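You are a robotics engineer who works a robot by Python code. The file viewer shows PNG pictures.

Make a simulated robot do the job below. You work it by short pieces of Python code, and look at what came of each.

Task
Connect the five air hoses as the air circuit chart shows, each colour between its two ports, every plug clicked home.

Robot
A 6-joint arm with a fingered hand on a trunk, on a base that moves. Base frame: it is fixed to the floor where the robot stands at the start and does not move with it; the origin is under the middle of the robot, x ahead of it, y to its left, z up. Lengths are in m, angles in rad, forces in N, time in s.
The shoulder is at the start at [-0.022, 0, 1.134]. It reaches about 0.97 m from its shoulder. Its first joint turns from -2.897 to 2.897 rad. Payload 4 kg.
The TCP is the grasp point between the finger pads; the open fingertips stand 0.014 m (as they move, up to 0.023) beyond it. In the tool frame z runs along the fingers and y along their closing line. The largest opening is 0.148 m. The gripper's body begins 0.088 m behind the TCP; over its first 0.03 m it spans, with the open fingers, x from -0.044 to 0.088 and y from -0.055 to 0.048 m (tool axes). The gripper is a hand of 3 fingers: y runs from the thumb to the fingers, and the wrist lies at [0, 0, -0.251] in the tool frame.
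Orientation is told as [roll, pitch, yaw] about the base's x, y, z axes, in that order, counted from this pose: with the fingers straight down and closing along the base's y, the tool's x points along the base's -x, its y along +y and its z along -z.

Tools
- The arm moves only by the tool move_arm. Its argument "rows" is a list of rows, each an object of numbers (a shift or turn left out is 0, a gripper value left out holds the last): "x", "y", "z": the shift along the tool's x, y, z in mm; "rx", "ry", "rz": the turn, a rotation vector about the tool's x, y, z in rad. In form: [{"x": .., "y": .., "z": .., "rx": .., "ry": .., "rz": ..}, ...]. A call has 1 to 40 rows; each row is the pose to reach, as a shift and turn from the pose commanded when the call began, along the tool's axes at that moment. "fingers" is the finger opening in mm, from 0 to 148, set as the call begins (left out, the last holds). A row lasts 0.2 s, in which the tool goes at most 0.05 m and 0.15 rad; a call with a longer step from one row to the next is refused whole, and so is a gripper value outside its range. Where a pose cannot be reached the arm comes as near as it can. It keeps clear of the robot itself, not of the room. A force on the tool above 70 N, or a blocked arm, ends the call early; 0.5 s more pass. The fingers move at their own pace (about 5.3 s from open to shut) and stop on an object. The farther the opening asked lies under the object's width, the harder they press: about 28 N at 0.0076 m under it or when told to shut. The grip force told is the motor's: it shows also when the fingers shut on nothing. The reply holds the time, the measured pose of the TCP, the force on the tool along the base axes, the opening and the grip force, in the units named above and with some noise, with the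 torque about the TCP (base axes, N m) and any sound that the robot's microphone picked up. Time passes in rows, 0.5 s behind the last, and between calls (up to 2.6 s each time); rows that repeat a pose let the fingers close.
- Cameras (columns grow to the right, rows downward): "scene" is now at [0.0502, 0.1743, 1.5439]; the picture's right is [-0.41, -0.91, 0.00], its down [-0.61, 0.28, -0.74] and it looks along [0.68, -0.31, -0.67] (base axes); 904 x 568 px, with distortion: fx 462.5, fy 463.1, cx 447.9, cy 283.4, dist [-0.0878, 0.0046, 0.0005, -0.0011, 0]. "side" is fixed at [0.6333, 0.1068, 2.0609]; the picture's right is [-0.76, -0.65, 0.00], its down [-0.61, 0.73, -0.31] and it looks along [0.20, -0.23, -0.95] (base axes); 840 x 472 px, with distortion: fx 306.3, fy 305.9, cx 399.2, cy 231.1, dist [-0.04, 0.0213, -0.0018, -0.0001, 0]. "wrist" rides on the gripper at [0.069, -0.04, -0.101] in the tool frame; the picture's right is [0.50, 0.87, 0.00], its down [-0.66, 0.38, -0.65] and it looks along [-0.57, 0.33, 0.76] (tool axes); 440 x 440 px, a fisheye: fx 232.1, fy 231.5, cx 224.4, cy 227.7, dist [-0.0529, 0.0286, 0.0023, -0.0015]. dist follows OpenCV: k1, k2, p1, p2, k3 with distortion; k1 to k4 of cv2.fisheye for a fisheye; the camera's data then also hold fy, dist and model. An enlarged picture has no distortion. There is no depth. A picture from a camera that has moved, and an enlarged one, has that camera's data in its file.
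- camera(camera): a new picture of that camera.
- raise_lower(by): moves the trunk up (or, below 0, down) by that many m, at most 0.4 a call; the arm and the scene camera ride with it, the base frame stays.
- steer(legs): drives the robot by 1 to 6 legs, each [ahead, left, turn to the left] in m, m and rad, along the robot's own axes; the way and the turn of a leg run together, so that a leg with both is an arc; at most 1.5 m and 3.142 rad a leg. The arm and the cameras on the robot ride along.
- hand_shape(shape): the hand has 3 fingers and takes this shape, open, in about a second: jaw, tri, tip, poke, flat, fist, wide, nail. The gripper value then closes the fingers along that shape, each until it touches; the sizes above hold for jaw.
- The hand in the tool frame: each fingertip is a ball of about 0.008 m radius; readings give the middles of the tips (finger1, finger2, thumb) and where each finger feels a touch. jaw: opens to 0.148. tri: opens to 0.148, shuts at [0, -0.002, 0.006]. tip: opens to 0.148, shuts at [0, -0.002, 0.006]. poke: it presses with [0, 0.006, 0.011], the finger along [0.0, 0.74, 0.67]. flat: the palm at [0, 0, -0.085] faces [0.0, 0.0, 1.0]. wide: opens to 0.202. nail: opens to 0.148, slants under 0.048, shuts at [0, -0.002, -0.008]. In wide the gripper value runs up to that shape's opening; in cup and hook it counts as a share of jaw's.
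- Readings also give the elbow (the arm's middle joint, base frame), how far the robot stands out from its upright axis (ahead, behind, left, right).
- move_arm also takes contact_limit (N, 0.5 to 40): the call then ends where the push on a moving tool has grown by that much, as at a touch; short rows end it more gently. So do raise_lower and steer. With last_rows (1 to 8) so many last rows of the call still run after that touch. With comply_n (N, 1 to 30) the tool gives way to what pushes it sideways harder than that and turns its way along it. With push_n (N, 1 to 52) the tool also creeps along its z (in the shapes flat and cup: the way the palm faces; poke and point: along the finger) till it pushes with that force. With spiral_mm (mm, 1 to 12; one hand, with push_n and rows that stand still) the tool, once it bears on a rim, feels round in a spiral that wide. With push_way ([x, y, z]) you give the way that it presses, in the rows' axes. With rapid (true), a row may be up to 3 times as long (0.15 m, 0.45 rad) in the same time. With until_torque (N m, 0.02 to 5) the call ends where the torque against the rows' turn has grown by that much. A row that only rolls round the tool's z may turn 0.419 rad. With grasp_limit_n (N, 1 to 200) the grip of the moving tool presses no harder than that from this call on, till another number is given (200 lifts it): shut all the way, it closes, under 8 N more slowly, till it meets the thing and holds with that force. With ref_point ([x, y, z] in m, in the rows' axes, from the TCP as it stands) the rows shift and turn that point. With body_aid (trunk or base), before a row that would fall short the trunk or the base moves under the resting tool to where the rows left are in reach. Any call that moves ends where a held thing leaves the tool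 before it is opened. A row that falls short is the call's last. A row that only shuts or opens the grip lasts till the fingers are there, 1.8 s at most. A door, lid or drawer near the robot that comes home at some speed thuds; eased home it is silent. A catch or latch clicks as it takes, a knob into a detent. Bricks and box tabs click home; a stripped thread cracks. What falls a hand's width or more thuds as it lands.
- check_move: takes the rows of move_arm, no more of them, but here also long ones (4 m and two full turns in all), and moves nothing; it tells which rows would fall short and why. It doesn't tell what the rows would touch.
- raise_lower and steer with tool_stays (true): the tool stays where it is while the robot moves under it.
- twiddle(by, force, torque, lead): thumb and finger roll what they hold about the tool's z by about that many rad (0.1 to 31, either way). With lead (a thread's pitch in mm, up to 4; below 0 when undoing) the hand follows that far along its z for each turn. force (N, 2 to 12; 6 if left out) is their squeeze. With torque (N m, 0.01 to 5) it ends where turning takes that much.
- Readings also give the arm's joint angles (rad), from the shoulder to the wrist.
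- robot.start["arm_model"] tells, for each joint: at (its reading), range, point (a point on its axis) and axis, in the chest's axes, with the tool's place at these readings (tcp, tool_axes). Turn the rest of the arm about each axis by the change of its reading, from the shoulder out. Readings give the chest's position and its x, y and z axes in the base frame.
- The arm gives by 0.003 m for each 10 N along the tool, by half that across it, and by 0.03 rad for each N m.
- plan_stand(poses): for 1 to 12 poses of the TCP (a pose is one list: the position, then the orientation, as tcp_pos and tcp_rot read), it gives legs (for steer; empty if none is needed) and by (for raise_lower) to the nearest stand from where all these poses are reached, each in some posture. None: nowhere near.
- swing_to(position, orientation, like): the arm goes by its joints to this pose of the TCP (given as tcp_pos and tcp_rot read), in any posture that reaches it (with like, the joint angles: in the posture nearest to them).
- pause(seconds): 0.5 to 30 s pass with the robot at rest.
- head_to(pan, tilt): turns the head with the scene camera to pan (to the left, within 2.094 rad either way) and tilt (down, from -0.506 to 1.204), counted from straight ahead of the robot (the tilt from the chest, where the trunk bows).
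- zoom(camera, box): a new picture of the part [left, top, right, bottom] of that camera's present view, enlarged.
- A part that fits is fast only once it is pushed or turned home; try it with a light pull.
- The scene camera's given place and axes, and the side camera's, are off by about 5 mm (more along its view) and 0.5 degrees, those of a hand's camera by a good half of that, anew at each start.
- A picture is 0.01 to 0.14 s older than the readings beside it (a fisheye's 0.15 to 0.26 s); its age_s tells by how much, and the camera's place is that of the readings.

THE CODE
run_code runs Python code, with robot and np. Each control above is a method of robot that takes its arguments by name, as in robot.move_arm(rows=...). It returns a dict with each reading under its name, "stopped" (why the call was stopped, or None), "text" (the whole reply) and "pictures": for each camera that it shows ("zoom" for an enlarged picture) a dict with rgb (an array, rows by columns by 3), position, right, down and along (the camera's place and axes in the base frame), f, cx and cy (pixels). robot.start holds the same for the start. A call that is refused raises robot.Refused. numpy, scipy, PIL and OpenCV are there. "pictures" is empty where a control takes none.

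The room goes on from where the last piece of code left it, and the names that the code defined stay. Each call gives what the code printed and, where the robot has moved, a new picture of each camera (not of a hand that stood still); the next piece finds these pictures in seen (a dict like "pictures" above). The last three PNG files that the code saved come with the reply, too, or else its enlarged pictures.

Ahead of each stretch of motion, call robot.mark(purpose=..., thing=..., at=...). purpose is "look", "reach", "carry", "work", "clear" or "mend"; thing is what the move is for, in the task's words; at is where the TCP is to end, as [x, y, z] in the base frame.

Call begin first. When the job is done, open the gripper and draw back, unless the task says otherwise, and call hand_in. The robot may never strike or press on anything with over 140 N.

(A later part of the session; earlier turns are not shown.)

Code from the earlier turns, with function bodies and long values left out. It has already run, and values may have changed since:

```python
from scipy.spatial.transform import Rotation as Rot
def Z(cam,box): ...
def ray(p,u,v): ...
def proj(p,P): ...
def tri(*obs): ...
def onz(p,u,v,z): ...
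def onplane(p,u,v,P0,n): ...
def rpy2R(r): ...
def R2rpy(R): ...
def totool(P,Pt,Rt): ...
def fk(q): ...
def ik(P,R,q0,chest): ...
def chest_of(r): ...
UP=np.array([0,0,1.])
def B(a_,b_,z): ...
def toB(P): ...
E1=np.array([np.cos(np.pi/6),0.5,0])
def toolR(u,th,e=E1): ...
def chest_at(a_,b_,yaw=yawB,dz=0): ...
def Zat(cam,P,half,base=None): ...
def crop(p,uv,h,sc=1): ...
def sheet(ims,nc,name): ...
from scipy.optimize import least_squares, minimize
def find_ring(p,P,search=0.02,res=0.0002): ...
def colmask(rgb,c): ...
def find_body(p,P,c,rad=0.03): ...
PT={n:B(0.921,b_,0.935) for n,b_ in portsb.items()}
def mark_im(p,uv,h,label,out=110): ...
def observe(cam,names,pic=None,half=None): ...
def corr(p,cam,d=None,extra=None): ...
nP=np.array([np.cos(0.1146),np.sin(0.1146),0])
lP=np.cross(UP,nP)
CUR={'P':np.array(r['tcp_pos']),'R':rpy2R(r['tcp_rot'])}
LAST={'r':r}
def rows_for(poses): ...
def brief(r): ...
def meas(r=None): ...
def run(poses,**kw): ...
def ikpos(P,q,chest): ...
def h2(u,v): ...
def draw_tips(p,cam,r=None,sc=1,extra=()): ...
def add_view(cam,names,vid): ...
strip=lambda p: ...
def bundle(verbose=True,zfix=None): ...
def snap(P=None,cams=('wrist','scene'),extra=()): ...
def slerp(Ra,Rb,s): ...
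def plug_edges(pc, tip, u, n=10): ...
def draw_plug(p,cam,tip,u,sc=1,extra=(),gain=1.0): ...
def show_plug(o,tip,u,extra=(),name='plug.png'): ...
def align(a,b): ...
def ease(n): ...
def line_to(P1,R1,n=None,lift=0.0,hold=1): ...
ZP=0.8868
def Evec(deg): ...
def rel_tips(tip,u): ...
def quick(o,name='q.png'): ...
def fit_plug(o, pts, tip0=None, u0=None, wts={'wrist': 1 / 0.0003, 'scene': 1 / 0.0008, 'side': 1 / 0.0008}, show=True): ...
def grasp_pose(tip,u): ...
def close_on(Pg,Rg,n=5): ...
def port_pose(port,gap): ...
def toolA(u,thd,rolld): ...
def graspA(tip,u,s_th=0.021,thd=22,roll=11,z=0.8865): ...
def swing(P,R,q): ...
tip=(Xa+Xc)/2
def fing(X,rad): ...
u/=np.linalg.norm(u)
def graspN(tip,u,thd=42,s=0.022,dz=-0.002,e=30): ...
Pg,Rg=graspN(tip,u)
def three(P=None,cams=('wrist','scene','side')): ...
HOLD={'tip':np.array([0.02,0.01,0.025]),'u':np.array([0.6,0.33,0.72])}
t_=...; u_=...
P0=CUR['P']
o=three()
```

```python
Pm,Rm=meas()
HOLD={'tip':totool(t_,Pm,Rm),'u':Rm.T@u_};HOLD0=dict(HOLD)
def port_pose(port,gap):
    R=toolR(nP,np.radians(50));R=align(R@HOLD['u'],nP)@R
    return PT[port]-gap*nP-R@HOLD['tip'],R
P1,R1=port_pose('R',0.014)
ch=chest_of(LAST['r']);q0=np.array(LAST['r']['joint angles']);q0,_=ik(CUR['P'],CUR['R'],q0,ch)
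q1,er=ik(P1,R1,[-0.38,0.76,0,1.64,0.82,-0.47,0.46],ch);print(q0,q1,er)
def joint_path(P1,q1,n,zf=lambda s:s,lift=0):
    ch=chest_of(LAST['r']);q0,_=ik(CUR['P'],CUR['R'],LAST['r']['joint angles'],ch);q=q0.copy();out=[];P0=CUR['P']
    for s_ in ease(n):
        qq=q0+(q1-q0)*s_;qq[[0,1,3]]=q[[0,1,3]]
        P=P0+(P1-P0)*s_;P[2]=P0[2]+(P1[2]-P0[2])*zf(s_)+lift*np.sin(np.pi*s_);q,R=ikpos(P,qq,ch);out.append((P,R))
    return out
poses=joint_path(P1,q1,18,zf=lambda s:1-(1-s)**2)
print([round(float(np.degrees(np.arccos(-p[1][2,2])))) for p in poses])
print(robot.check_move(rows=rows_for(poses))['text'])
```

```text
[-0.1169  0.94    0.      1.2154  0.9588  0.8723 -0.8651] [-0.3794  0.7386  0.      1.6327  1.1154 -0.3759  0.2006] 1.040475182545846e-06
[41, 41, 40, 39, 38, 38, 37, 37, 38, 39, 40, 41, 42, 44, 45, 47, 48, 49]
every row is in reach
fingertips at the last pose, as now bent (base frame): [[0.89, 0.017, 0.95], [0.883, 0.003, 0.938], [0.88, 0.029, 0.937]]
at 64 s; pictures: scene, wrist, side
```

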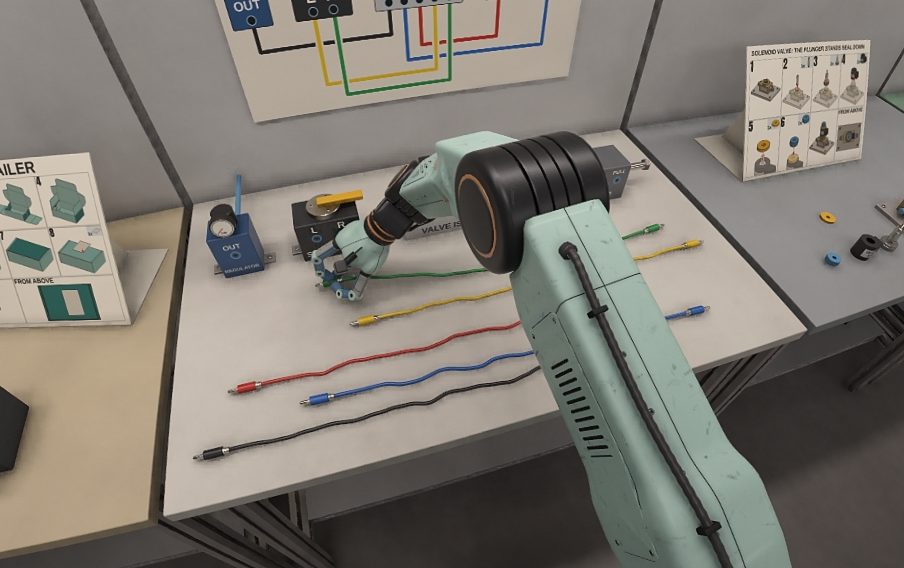

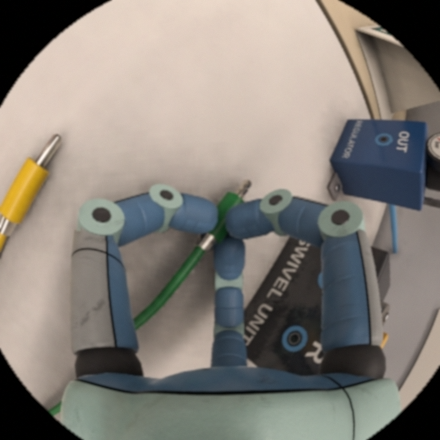

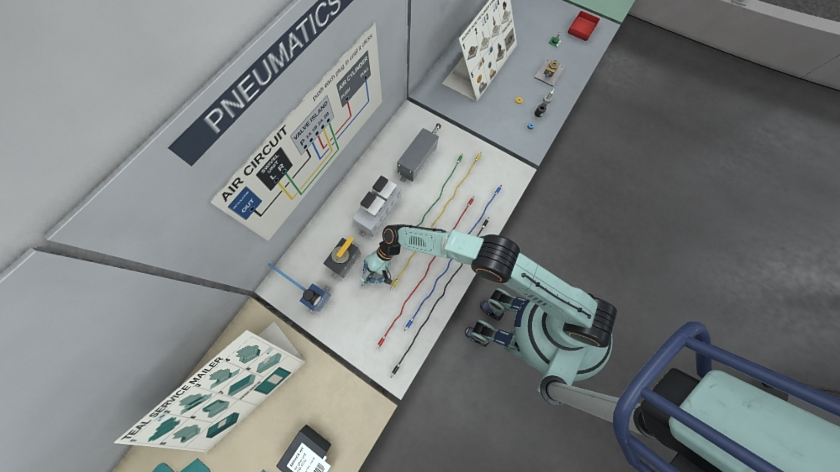

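```python
robot.mark(purpose='carry',thing='green hose',at=P1.tolist())
r=run(poses+[poses[-1]]*2)
o=three();quick(o)
```

```text
t: 67.8 | tcp_pos: [0.8921, 0.0172, 0.9374] | tcp_rot: [0.529, 0.713, -2.323] | contact_force: [0.6, -0.8, 0.6] | mean force: [0.09, 0.33, 0.06] | wrist_torque: [-0.01, -0.02, 0.01] | width: 0.0103 | gripper_force: 9.2 | fingertips: [[0.0061, 0.0039, -0.008], [-0.0117, 0.0082, -0.008], [0.0, -0.0152, -0.0078]] | touch: [[0.0019, 0.0023, -0.001], [-0.0097, 0.0016, -0.0024], [-0.0052, -0.0099, -0.0021]] | joint angles: [-0.379, 0.738, 0.0, 1.632, 1.115, -0.377, 0.194] | joints allow a turn about the tool's z of: [2.793, -3.142] | chest position: [0.193, -0.2662, 1.1384]
  err mm [-0.3075  0.2216 -0.4351] rot [-0.0033 -0.0006  0.0029]
at 68 s; pictures: scene, wrist, side, w.png, s.png, sd.png
```

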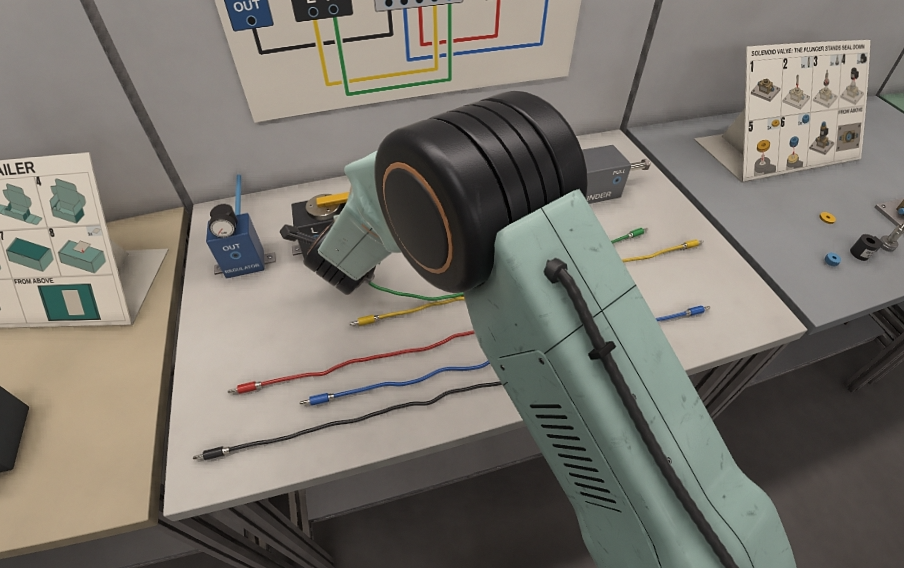

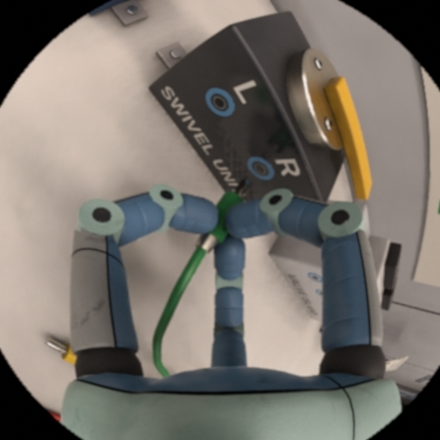

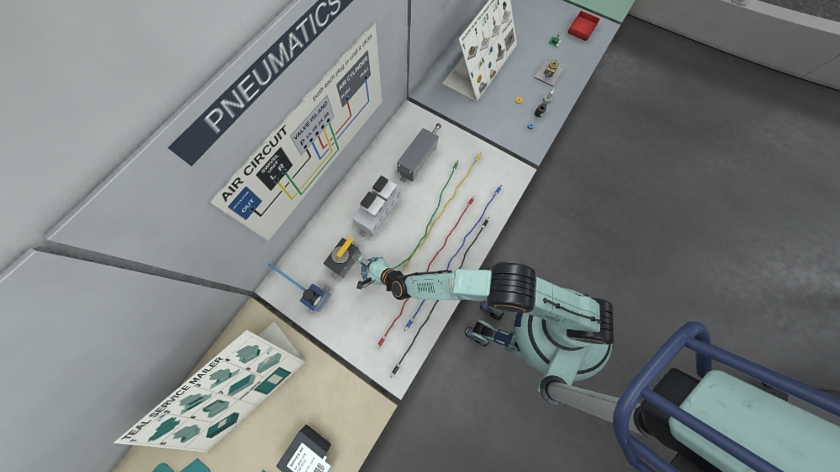

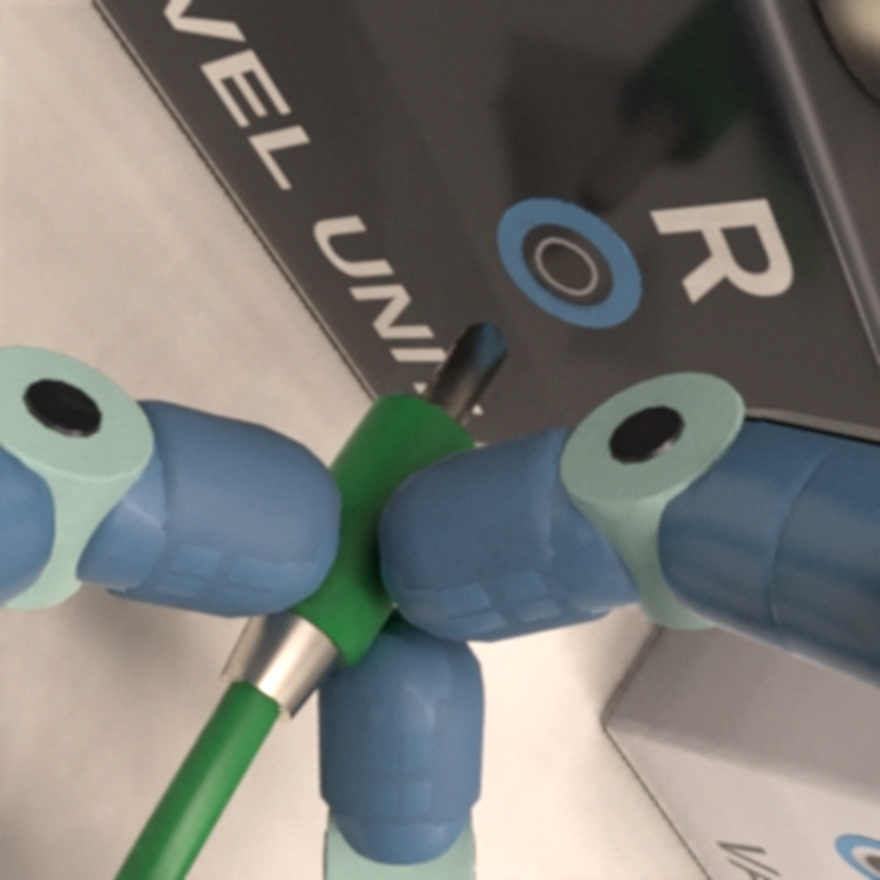

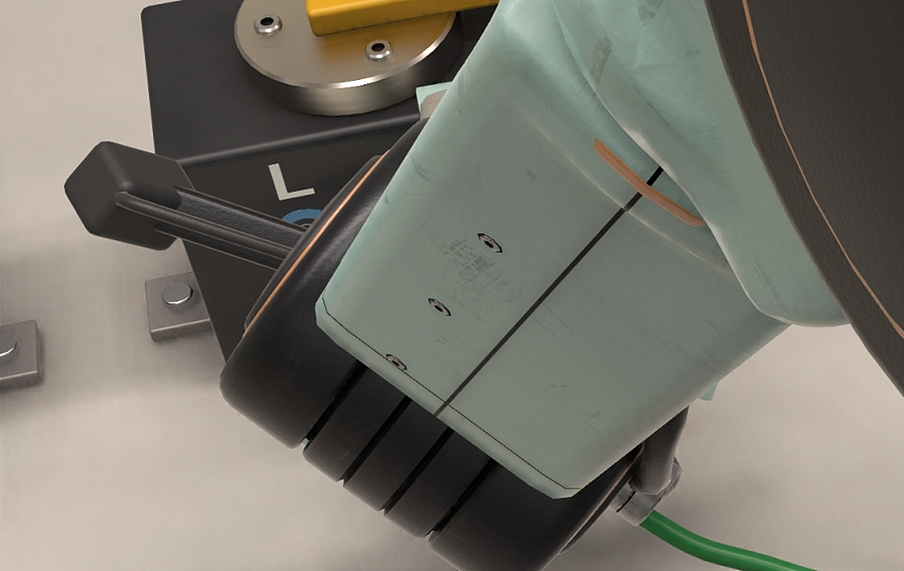

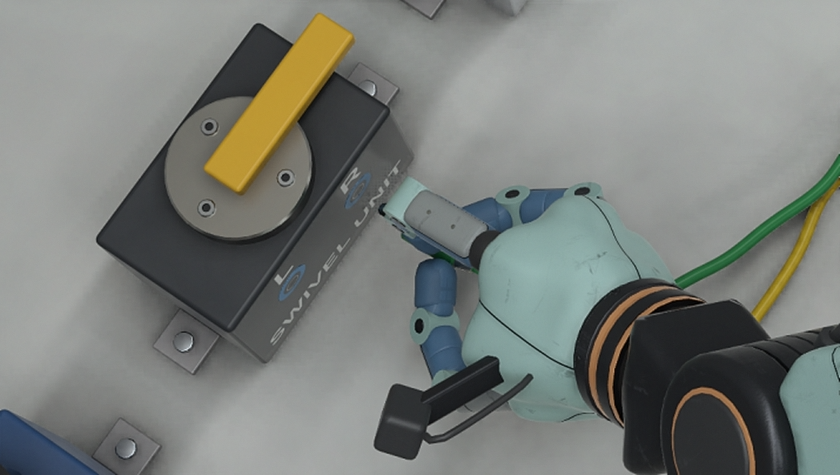

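```python
def mirror(pc,P0,n):
    q=dict(pc);Mx=np.eye(3)-2*np.outer(n,n);q['position']=P0+Mx@(pc['position']-P0)
    for k in('right','down','along'):q[k]=Mx@pc[k]
    return q
def fit_plug(o,pts,port=None,piv=True,show=True,upd=True):
    Pm,Rm=meas();tip0=Pm+Rm@HOLD['tip'];u0=Rm@HOLD['u'];pv=tip0-0.034*u0
    e1=np.cross(u0,UP);e1/=np.linalg.norm(e1);e2=np.cross(u0,e1);cams=list(pts)
    pcs={c:(corr(o[c],c) if c!='mirror' else mirror(corr(o['wrist'],'wrist'),PT[port],nP)) for c in cams}
    so={'wrist':0.0001,'scene':0.0008,'side':0.0008,'mirror':0.0007};sp={'wrist':0.0002,'scene':0.0004,'side':0.0004,'mirror':0.0006}
    def un(x):
        u=u0+x[3]*e1+x[4]*e2;return tip0+x[:3],u/np.linalg.norm(u)
    def res(x):
        t,u=un(x);out=[]
        for k,cam in enumerate(cams):
            pc=pcs[cam];off=x[5+2*k:7+2*k]
            for s,uv in pts[cam].items():
                X=t-u*s/1000;d=(X-pc['position'])@pc['along']
                uv=h2(*uv) if cam in('wrist','mirror') else uv
                out+=list(((proj(pc,X)-uv)/pc['f']*d-off)/sp[cam])
            out+=list(off/so[cam])
        d=t-0.034*u-pv;sg=0.0006 if piv else 0.003
        out+=[d@e1/sg,d@e2/sg,d@u0/0.004]+list(x[3:5]/0.12)
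        return out
    s=least_squares(res,np.zeros(5+2*len(cams)),x_scale=0.001);t,u=un(s.x)
    sd_=np.sqrt(np.diag(np.linalg.inv(s.jac.T@s.jac)))
    print('tip',toB(t),'u',toB(u),'cost',round(s.cost,1),'sd',(sd_[:5]*1000).round(1),'offs',(s.x[5:]*1000).round(1),'| tool',(totool(t,Pm,Rm)*1000).round(1),Rm.T@u)
    if port: print('tip-port (n,l,z) mm',np.round([(t-PT[port])@v*1000 for v in(nP,lP,UP)],1),'yaw,pitch deg',np.degrees([np.arcsin(u@lP),np.arcsin(u[2])]).round(1))
    rel_tips(t,u)
    if show: show_plug({c:o[c] for c in o if c in pts},t,u,extra=[PT[port]] if port else ())
    if upd: HOLD.update(tip=totool(t,Pm,Rm),u=Rm.T@u)
    return t,u
def port_seen(o,port):
    out={}
    for cam in o:
        pc=corr(o[cam],cam);uv,q=find_ring(pc,PT[port],0.006)
        if q>0.6:
            X=onplane(pc,*uv,PT[port],nP);out[cam]=X;print(cam,'ring q',round(q,2),'offset (l,z) mm',np.round([(X-PT[port])@v*1000 for v in(lP,UP)],1))
    return out
ims=add_view('wrist',['L','R'],4);bundle(['R','L','2B','gR'],zfix=ZP)
ps=port_seen(o,'R')
t_,u_=fit_plug(o,{'wrist':{0:(490,334),52:(257,693)},'side':{0:(381,209)},'mirror':{0:(592,197)}},'R')
```

```text
scene [-0.0017 -0.0013  0.0017 -0.0001 -0.0105 -0.0042]
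side [-0.003  -0.0033 -0.0057 -0.0014 -0.002   0.0062]
wrist [-0.0019 -0.0008  0.0027  0.0047 -0.0029  0.0001]
('wrist', 1) [-0.0001 -0.0005  0.0001  0.0016 -0.0007 -0.0005]
('wrist', 2) [-0.0001  0.0001 -0.0001  0.0001  0.0001 -0.    ]
('wrist', 3) [ 0.0001  0.0001 -0.     -0.0006  0.0001  0.0004]
('wrist', 4) [ 0.0001 -0.0003 -0.      0.0005  0.0001  0.    ]
2B [ 0.9291 -0.3895  0.9339] [0.8 0.6 0.6]
L [ 0.931  -0.0383  0.9337] [0.6 0.5 0.6]
R [ 0.9306 -0.0885  0.9338] [0.6 0.4 0.6]
gR [ 0.8104 -0.736   0.8871] [1.3 1.3 0.5]
rms mm 0.1960866338659929 [('side', None, [2.4, 0.4]), ('side', None, [-1.2, 0.2]), ('wrist', None, [0.2, 1.3]), ('wrist', None, [-0.4, 0.9]), ('wrist', None, [0.5, 1.7]), ('scene', None, [1.0, -0.9]), ('scene', None, [-0.6, -1.8]), ('side', None, [-2.0, -2.3])]
wrist ring q 0.94 offset (l,z) mm [-0.7 -0.4]
side ring q 0.86 offset (l,z) mm [0.2 0.5]
tip [ 0.9174 -0.0881  0.9307] u [ 0.9959  0.0091 -0.0903] cost 1.8 sd [ 0.3  0.3  0.4  9.1 11.1] offs [-0.  -0.   0.3 -0.3  0.5 -0.5] | tool [13.1  5.7 26.7] [0.5217 0.2597 0.8127]
tip-port (n,l,z) mm [-13.2   0.4  -3.1] yaw,pitch deg [ 0.8 -5.2]
f1 [-32.3  -0.7  14.5] [-29.3  -1.6   6.8]
f2 [-40.5 -13.1   3.7] [-36.6  -6.5  -0.8]
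th [-40.3  13.    2.3] [-37.    5.7  -2.5]
at 68 s; pictures: plug.png
```

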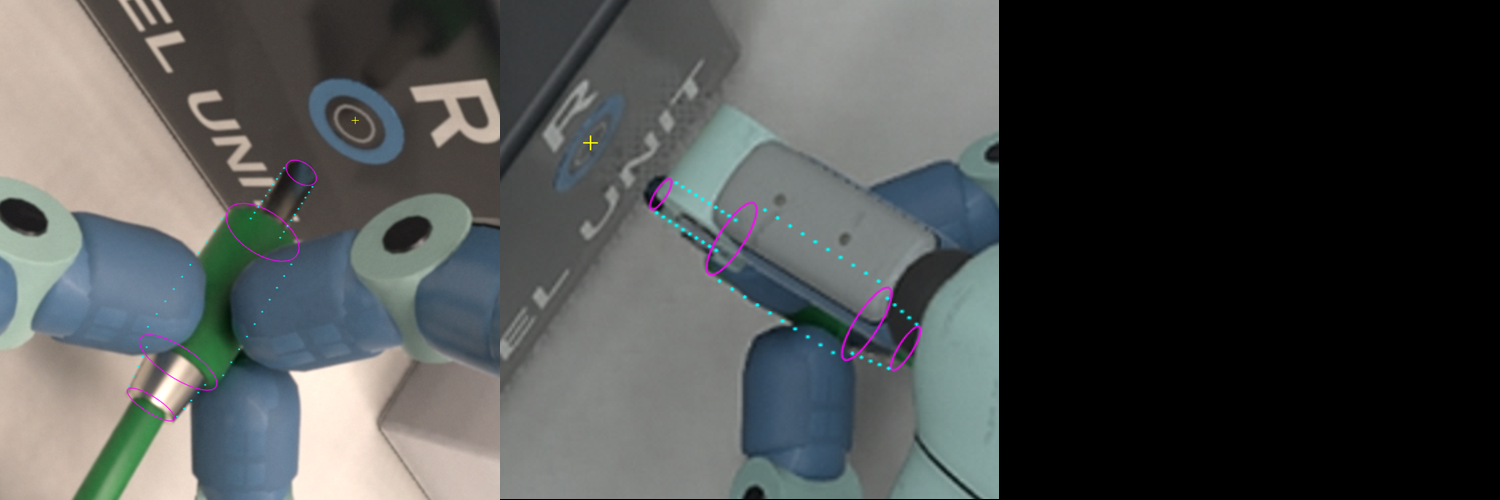

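```python
def aim(port,depth,extra_pitch=0.0,off=np.zeros(3)):
    Pm,Rm=meas();d=nP*np.cos(extra_pitch)+UP*np.sin(extra_pitch)
    R=align(Rm@HOLD['u'],d)@Rm
    return PT[port]+off+depth*nP-R@HOLD['tip'],R
off=-0.0005*lP
poses=[aim('R',d,0.015,off) for d in (-0.010,-0.006,-0.003,-0.001,0.001,0.003,0.005,0.007,0.009,0.011,0.013,0.015,0.016)]
poses[0]=((poses[0][0]+CUR['P'])/2,slerp(CUR['R'],poses[0][1],0.5))
robot.mark(purpose='work',thing='green hose',at=poses[-1][0].tolist())
r=run(poses,contact_limit=6)
def status(port):
    Pm,Rm=meas();t=Pm+Rm@HOLD['tip'];f=np.array(LAST['r'].get('mean force',LAST['r']['contact_force']))
    print('nominal tip-port',np.round([(t-PT[port])@v*1000 for v in(nP,lP,UP)],1),'force n,l,z',np.round([f@v for v in(nP,lP,UP)],1))
    return t,Rm@HOLD['u']
t_,u_=status('R')
o=three(cams=('wrist','side'));show_plug(o,t_,u_,extra=[PT['R']]);quick({'wrist':o['wrist']})
```

```text
t: 70.8 | tcp_pos: [0.9152, 0.0186, 0.9379] | tcp_rot: [0.633, 0.794, -2.268] | contact_force: [-0.8, -0.4, 2.4] | wrist_torque: [0.02, -0.01, 0.02] | width: 0.0109 | gripper_force: 12.7 | fingertips: [[0.0074, 0.0045, -0.0091], [-0.0134, 0.0074, -0.0088], [0.0004, -0.0149, -0.0091]] | touch: [[0.0023, 0.0013, -0.0026], [-0.0119, 0.0004, -0.0019], [-0.0045, -0.0103, -0.0018]] | joint angles: [-0.379, 0.792, 0.0, 1.597, 0.916, -0.473, 0.393] | joints allow a turn about the tool's z of: [2.618, -3.316] | chest position: [0.1928, -0.2662, 1.1384] | stopped in row 12: the force on the tool changed by as much as was asked; the commanded pose now lies on the row's line, as far along as the tool got
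  err mm [-5.5112 -0.7568  0.5516] rot [-0.0019 -0.0057 -0.0029]
nominal tip-port [10.5 -1.4  0.7] force n,l,z [-0.8 -0.3  2.4]
at 71 s; pictures: scene, wrist, side, plug.png, w.png
```

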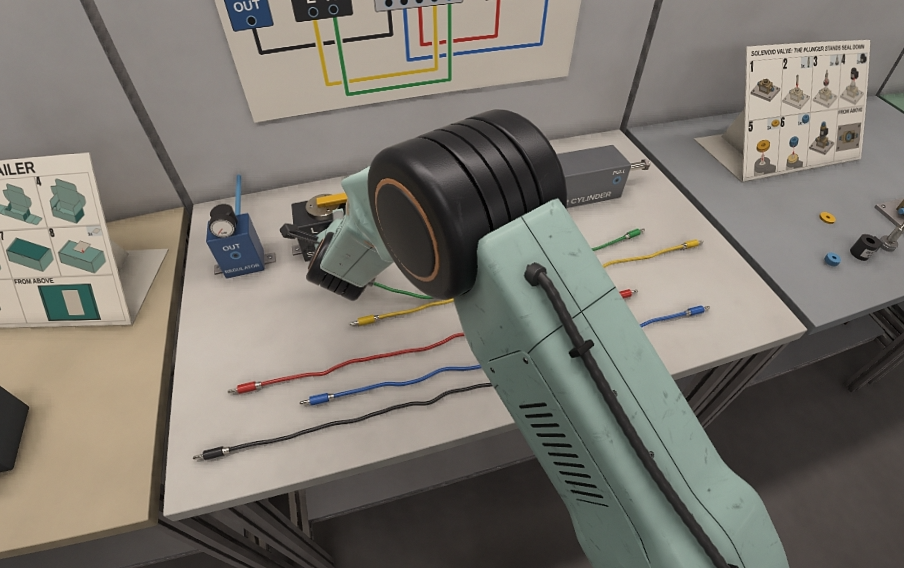

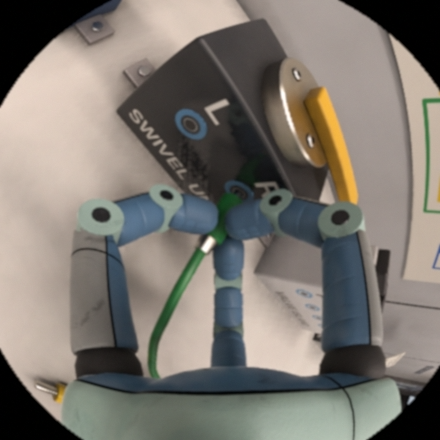

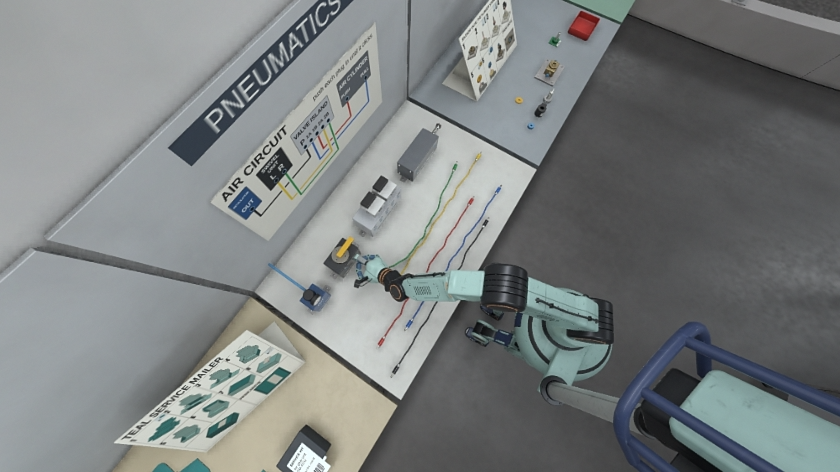

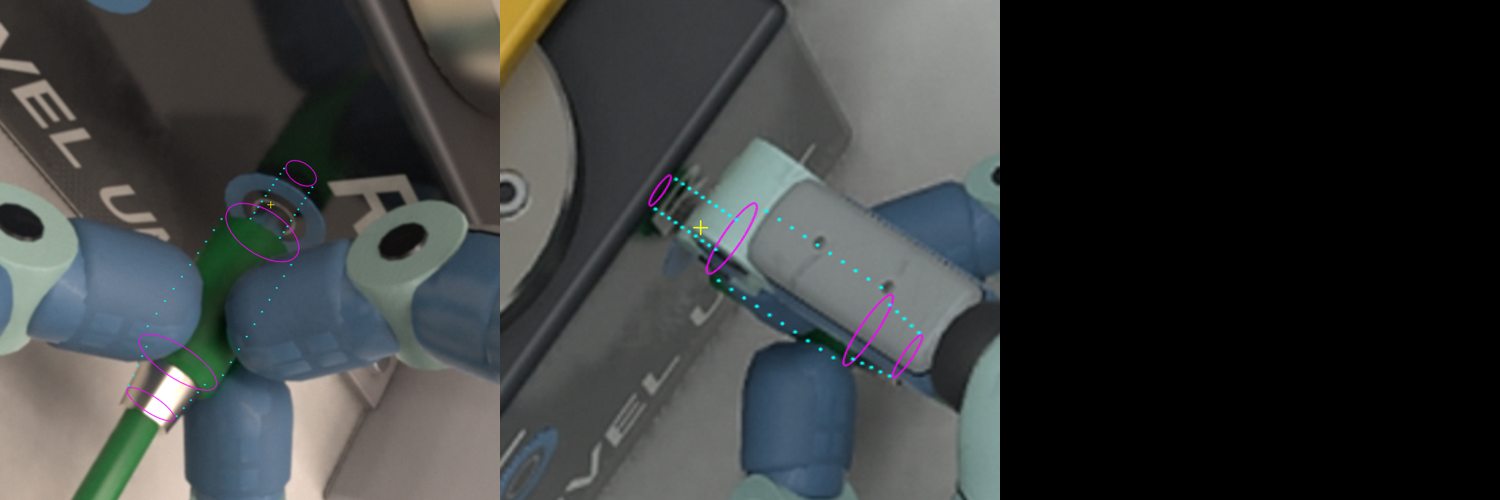

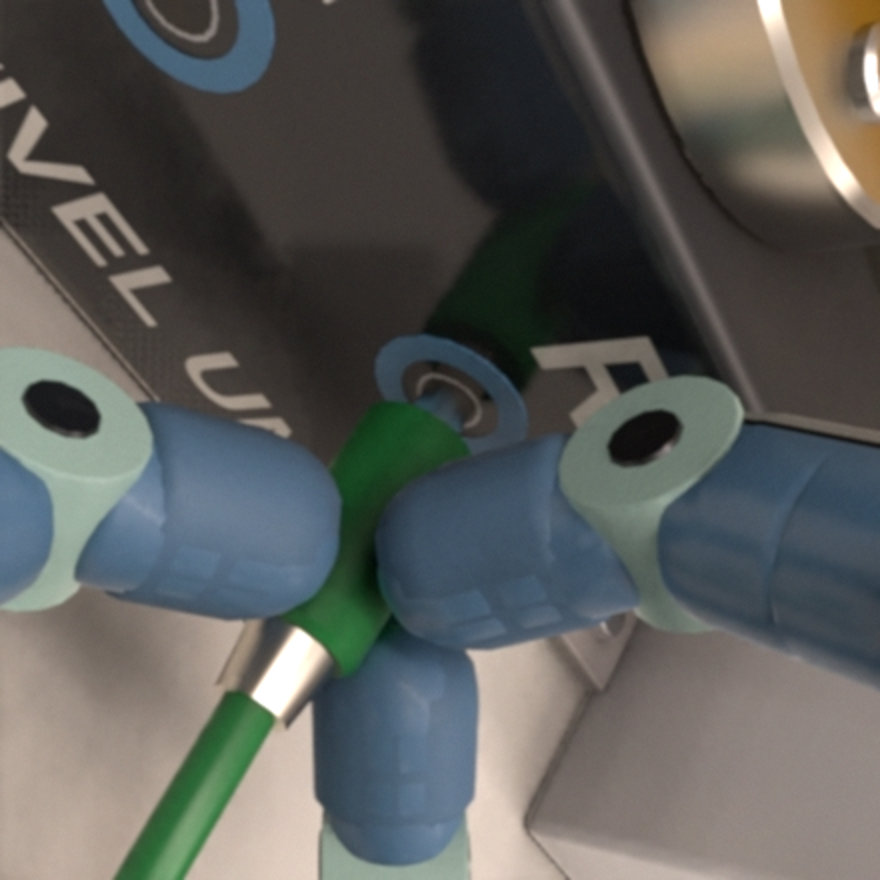

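```python
poses=[aim('R',d,0.03,np.zeros(3)) for d in (0.0105,0.0105,0.0105,0.012,0.014,0.016,0.018,0.020,0.021)]
r=run(poses,grasp_limit_n=200,contact_limit=30)
t_,u_=status('R')
o=three(cams=('wrist','side'));show_plug(o,t_,u_,extra=[PT['R']]);quick({'wrist':o['wrist']});rel_tips(PT['R'],nP)
```

```text
t: 73.0 | tcp_pos: [0.9196, 0.0206, 0.9382] | tcp_rot: [0.639, 0.795, -2.262] | contact_force: [-11.5, -4.0, 4.8] | wrist_torque: [0.02, 0.05, 0.0] | width: 0.0099 | gripper_force: 27.9 | fingertips: [[0.0063, 0.0024, -0.0112], [-0.0134, 0.0074, -0.0088], [-0.0003, -0.0144, -0.0094]] | touch: [[-0.0008, 0.0005, -0.004], [-0.0112, 0.0014, -0.0024], [-0.0048, -0.0099, -0.0017]] | joint angles: [-0.377, 0.808, 0.0, 1.569, 0.935, -0.468, 0.37] | joints allow a turn about the tool's z of: [2.618, -3.316] | chest position: [0.1896, -0.2672, 1.138]
  err mm [-5.8573  0.2183  1.3023] rot [-0.0029  0.0057 -0.0011]
nominal tip-port [15.1  0.2  1.1] force n,l,z [-11.9  -2.7   4.8]
f1 [-20.5   1.   16.2] [-18.6  -1.    6.3]
f2 [-27.2 -13.    2.9] [-22.3  -6.9  -1.7]
th [-26.5  12.5   3.4] [-21.3   6.1  -2.2]
at 73 s; pictures: scene, wrist, side, plug.png, w.png
```

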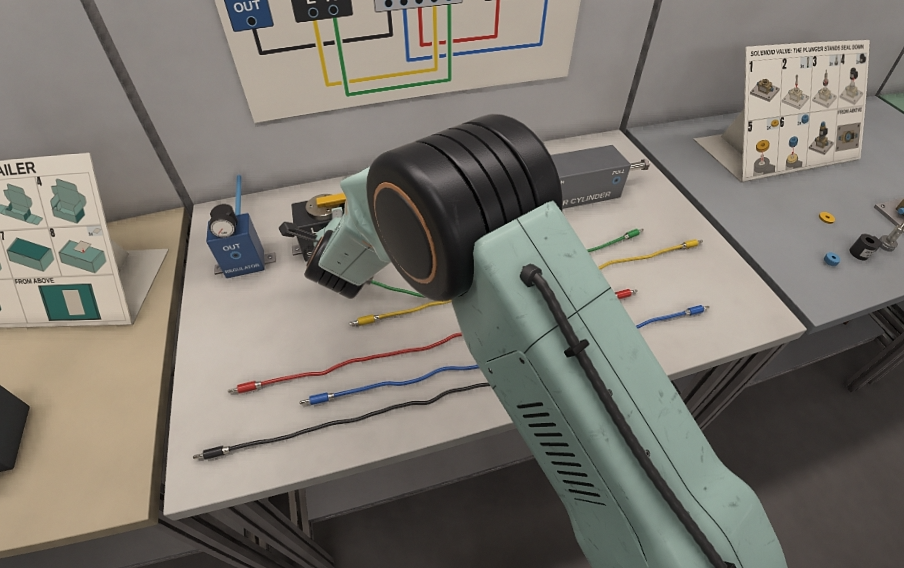

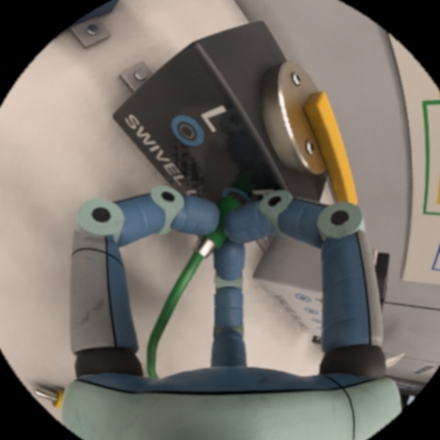

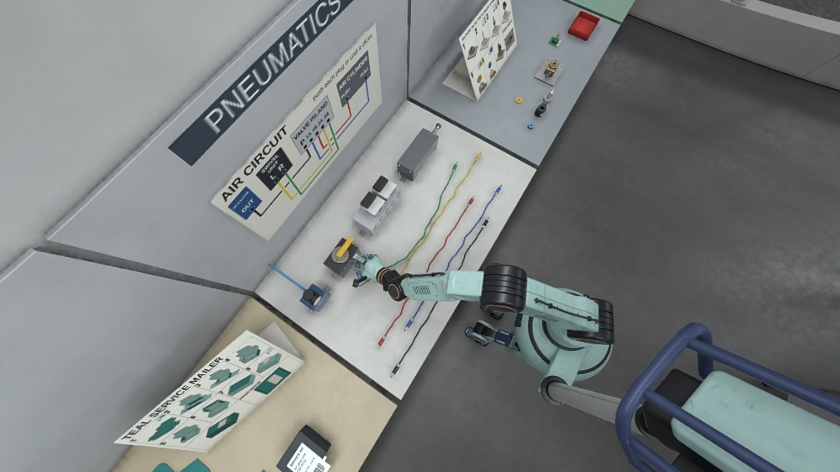

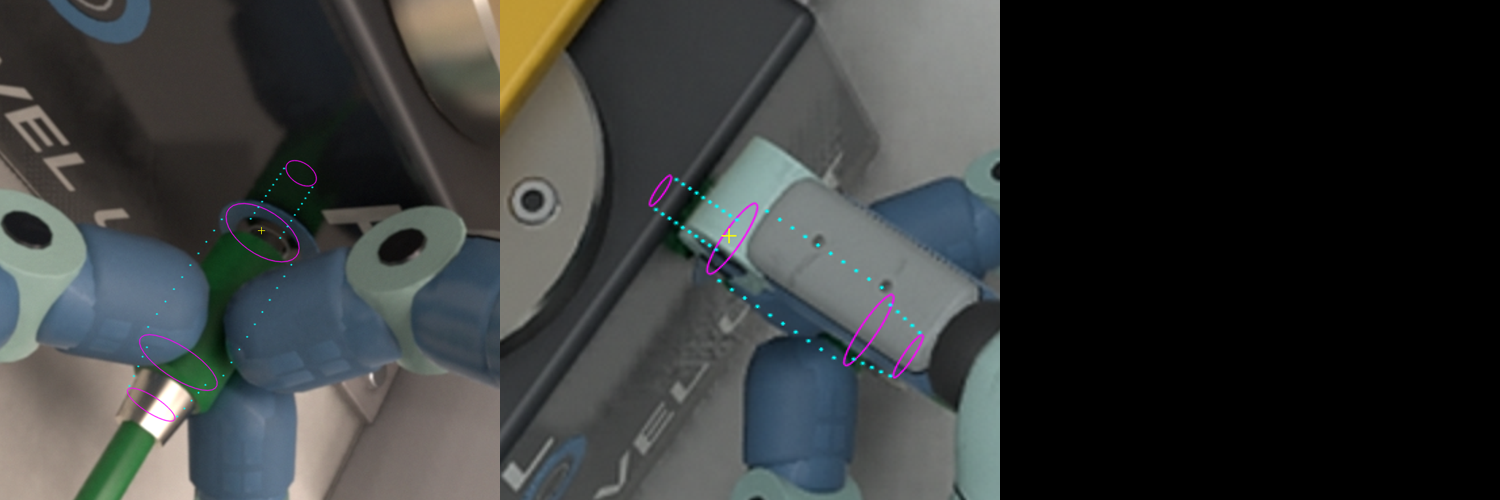

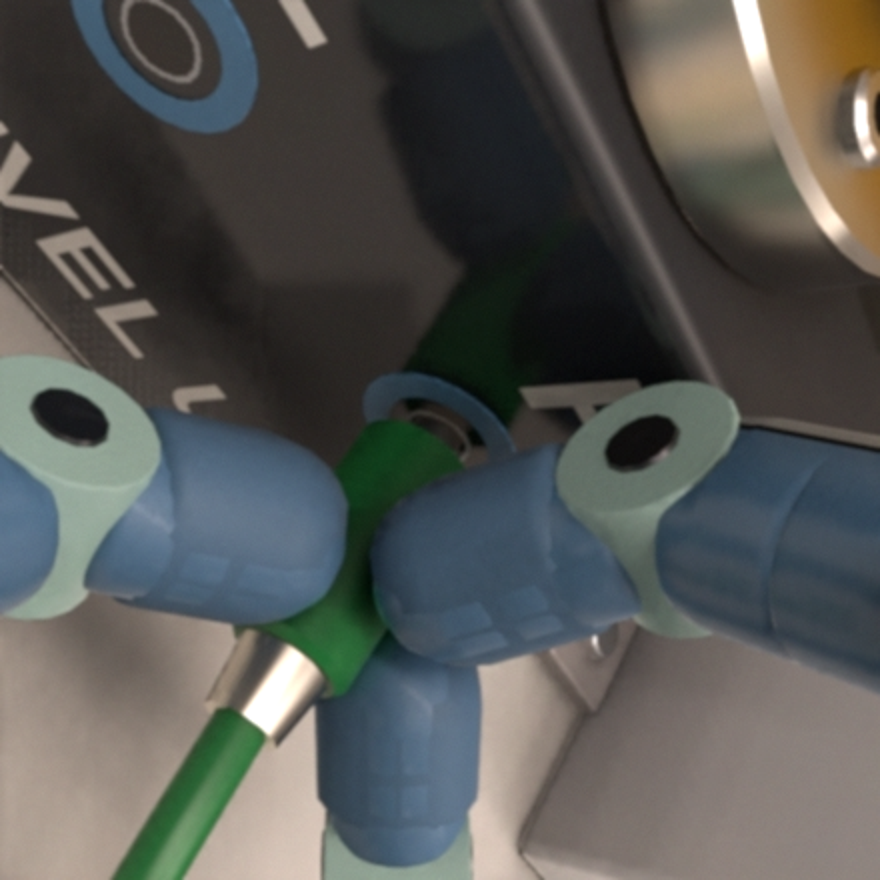

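```python
PIV=-0.0085*E1+np.array([0,0,-0.002])
def lean(P,R,deg,dn=0,dz=0,dl=0):
    R2=Rot.from_rotvec(-lP*np.radians(deg)).as_matrix()@R
    return P+R@PIV-R2@PIV+dn*nP+dz*UP+dl*lP,R2
P0,R_0=CUR['P'],CUR['R']
poses=[lean(P0,R_0,a_,d,-0.0005) for a_,d in [(2.5,0.002),(5,0.0045),(6,0.007)]]
r=run(poses)
t_,u_=status('R')
o=three(cams=('wrist','side'));show_plug(o,PT['R']+0.016*nP,nP,extra=[PT['R']]);quick({'wrist':o['wrist']});rel_tips(PT['R'],nP)
```

```text
t: 74.0 | tcp_pos: [0.9265, 0.0222, 0.9393] | tcp_rot: [0.742, 0.867, -2.186] | contact_force: [-14.8, -4.9, 6.2] | wrist_torque: [-0.06, 0.01, 0.01] | width: 0.0105 | gripper_force: 27.7 | fingertips: [[0.0045, 0.0033, -0.0122], [-0.0134, 0.0074, -0.0088], [-0.0003, -0.0153, -0.0091]] | touch: [[-0.0015, -0.0004, -0.0056], [-0.0112, 0.0016, -0.002], [-0.0057, -0.0101, -0.0011]] | joint angles: [-0.379, 0.838, 0.0, 1.587, 0.756, -0.581, 0.55] | joints allow a turn about the tool's z of: [2.443, -3.491] | chest position: [0.1897, -0.2673, 1.138] | heard: snap
  err mm [-5.1598  1.0157  2.2665] rot [ 0.0001  0.0109 -0.0013]
nominal tip-port [22.3  1.   5.2] force n,l,z [-15.3  -3.2   6.2]
f1 [-16.1   0.2  16.2] [-13.6   0.3   6.8]
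f2 [-20.  -12.1   2.7] [-14.2  -6.2  -1.4]
th [-19.2  14.1   2.9] [-13.5   6.6  -2.7]
at 74 s; pictures: scene, wrist, side, plug.png, w.png
```

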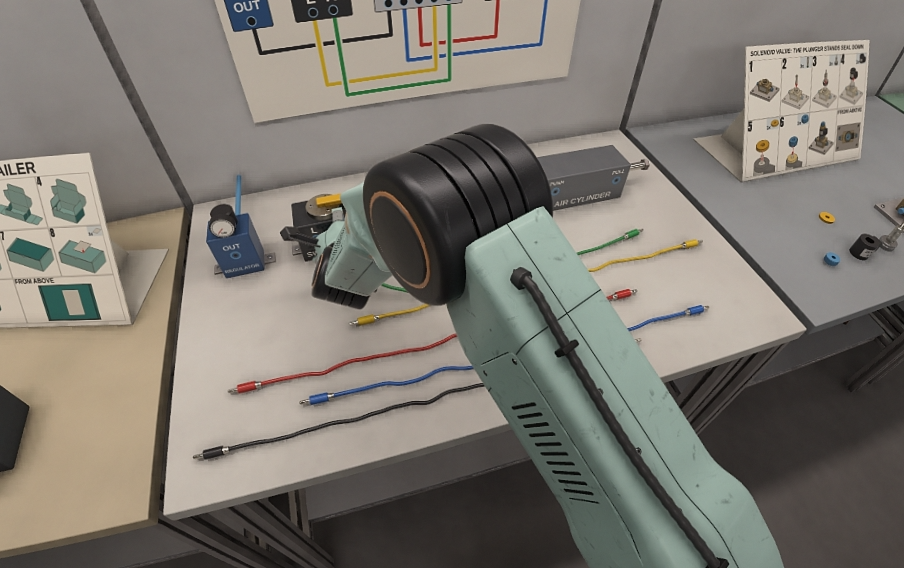

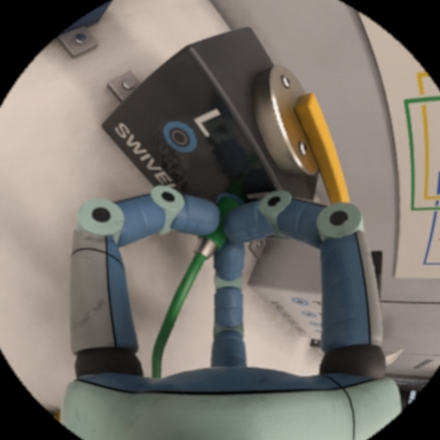

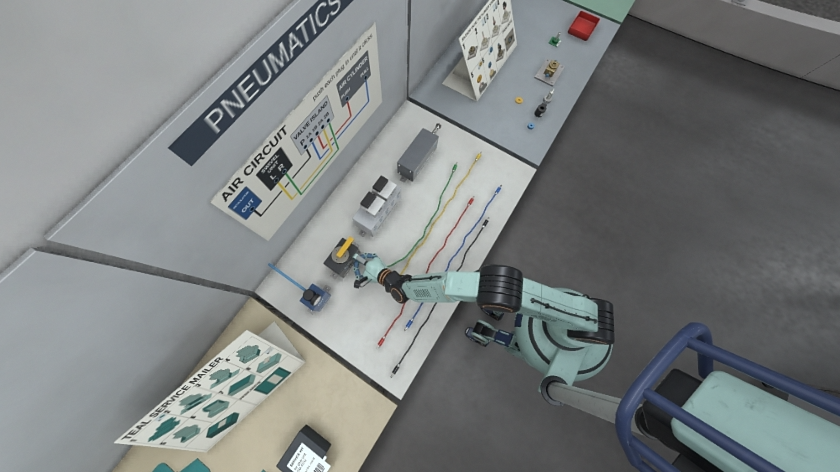

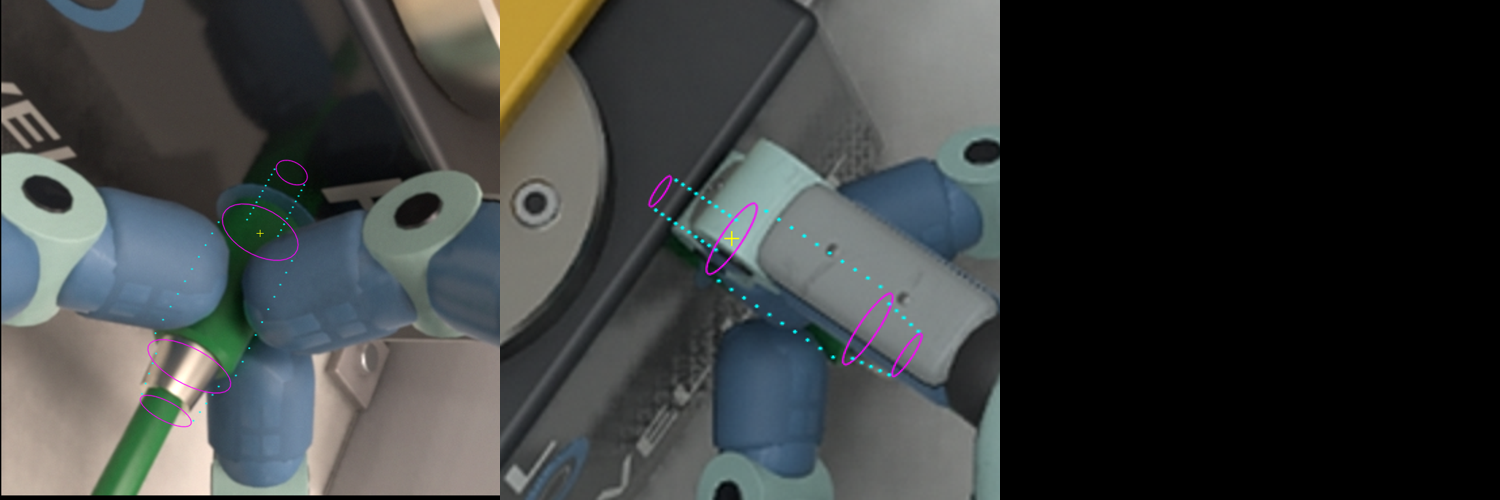

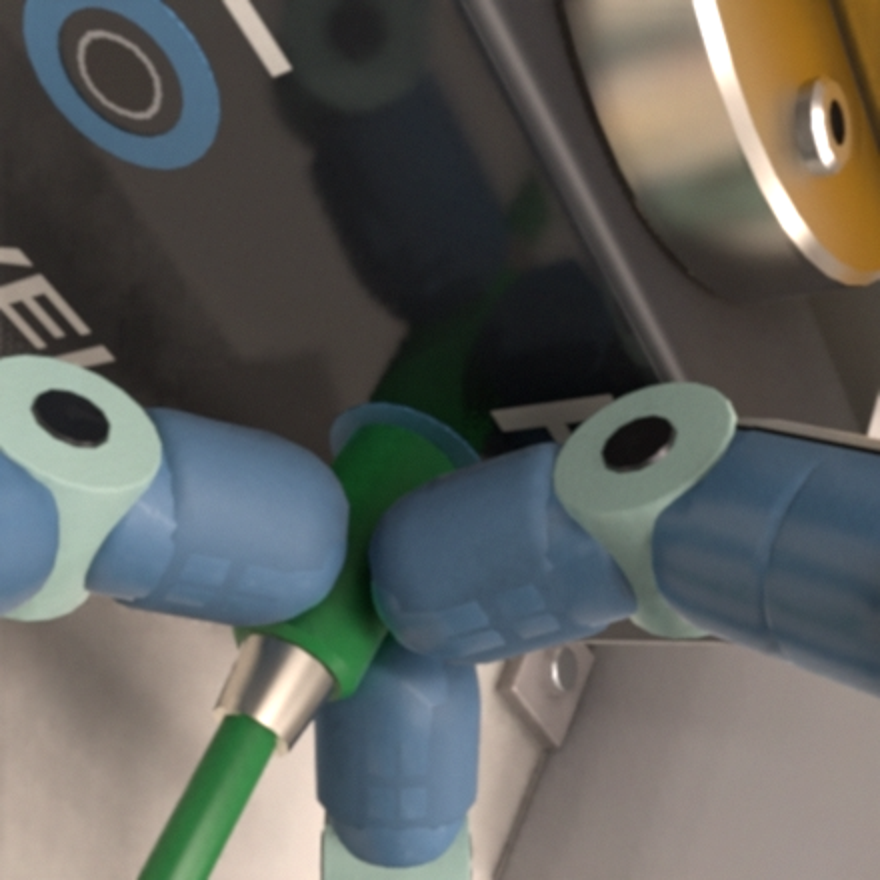

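```python
def pull_test(port,d=0.0035):
    Pm,Rm=meas();R=CUR['R']
    r=run([(Pm-0.0005*UP,R),(Pm-d*nP-0.0005*UP,R),(Pm-d*nP-0.0005*UP,R)])
    status(port);print('moved back mm',(Pm-meas()[0])@nP*1000)
    o=three(cams=('wrist',));show_plug(o,PT[port]+0.016*nP,nP,extra=[PT[port]]);rel_tips(PT[port],nP)
pull_test('R')
```

```text
t: 74.9 | tcp_pos: [0.924, 0.0228, 0.9397] | tcp_rot: [0.745, 0.871, -2.183] | contact_force: [4.1, -0.8, 2.7] | wrist_torque: [0.02, 0.08, 0.0] | width: 0.0086 | gripper_force: 27.8 | fingertips: [[0.0038, 0.0026, -0.0133], [-0.0126, 0.0093, -0.0066], [0.0, -0.0141, -0.0075]] | touch: [[-0.0017, -0.0003, -0.0059], [-0.0109, 0.0025, -0.0015], [-0.0046, -0.009, -0.001]] | joint angles: [-0.382, 0.831, 0.0, 1.6, 0.747, -0.593, 0.562] | joints allow a turn about the tool's z of: [2.443, -3.491] | chest position: [0.1926, -0.2662, 1.1383]
  err mm [1.0889 0.8772 0.9   ] rot [ 0.0023  0.007  -0.0006]
nominal tip-port [19.9  1.9  5.8] force n,l,z [ 4.  -1.3  2.7]
moved back mm 2.4149919160053868
f1 [-19.9   1.3  16.2] [-16.4   1.    7.3]
f2 [-19.7 -12.6   3.4] [-15.9  -6.   -0.6]
th [-19.9  14.    3.3] [-15.1   7.1  -1.1]
at 75 s; pictures: scene, wrist, side, plug.png
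```

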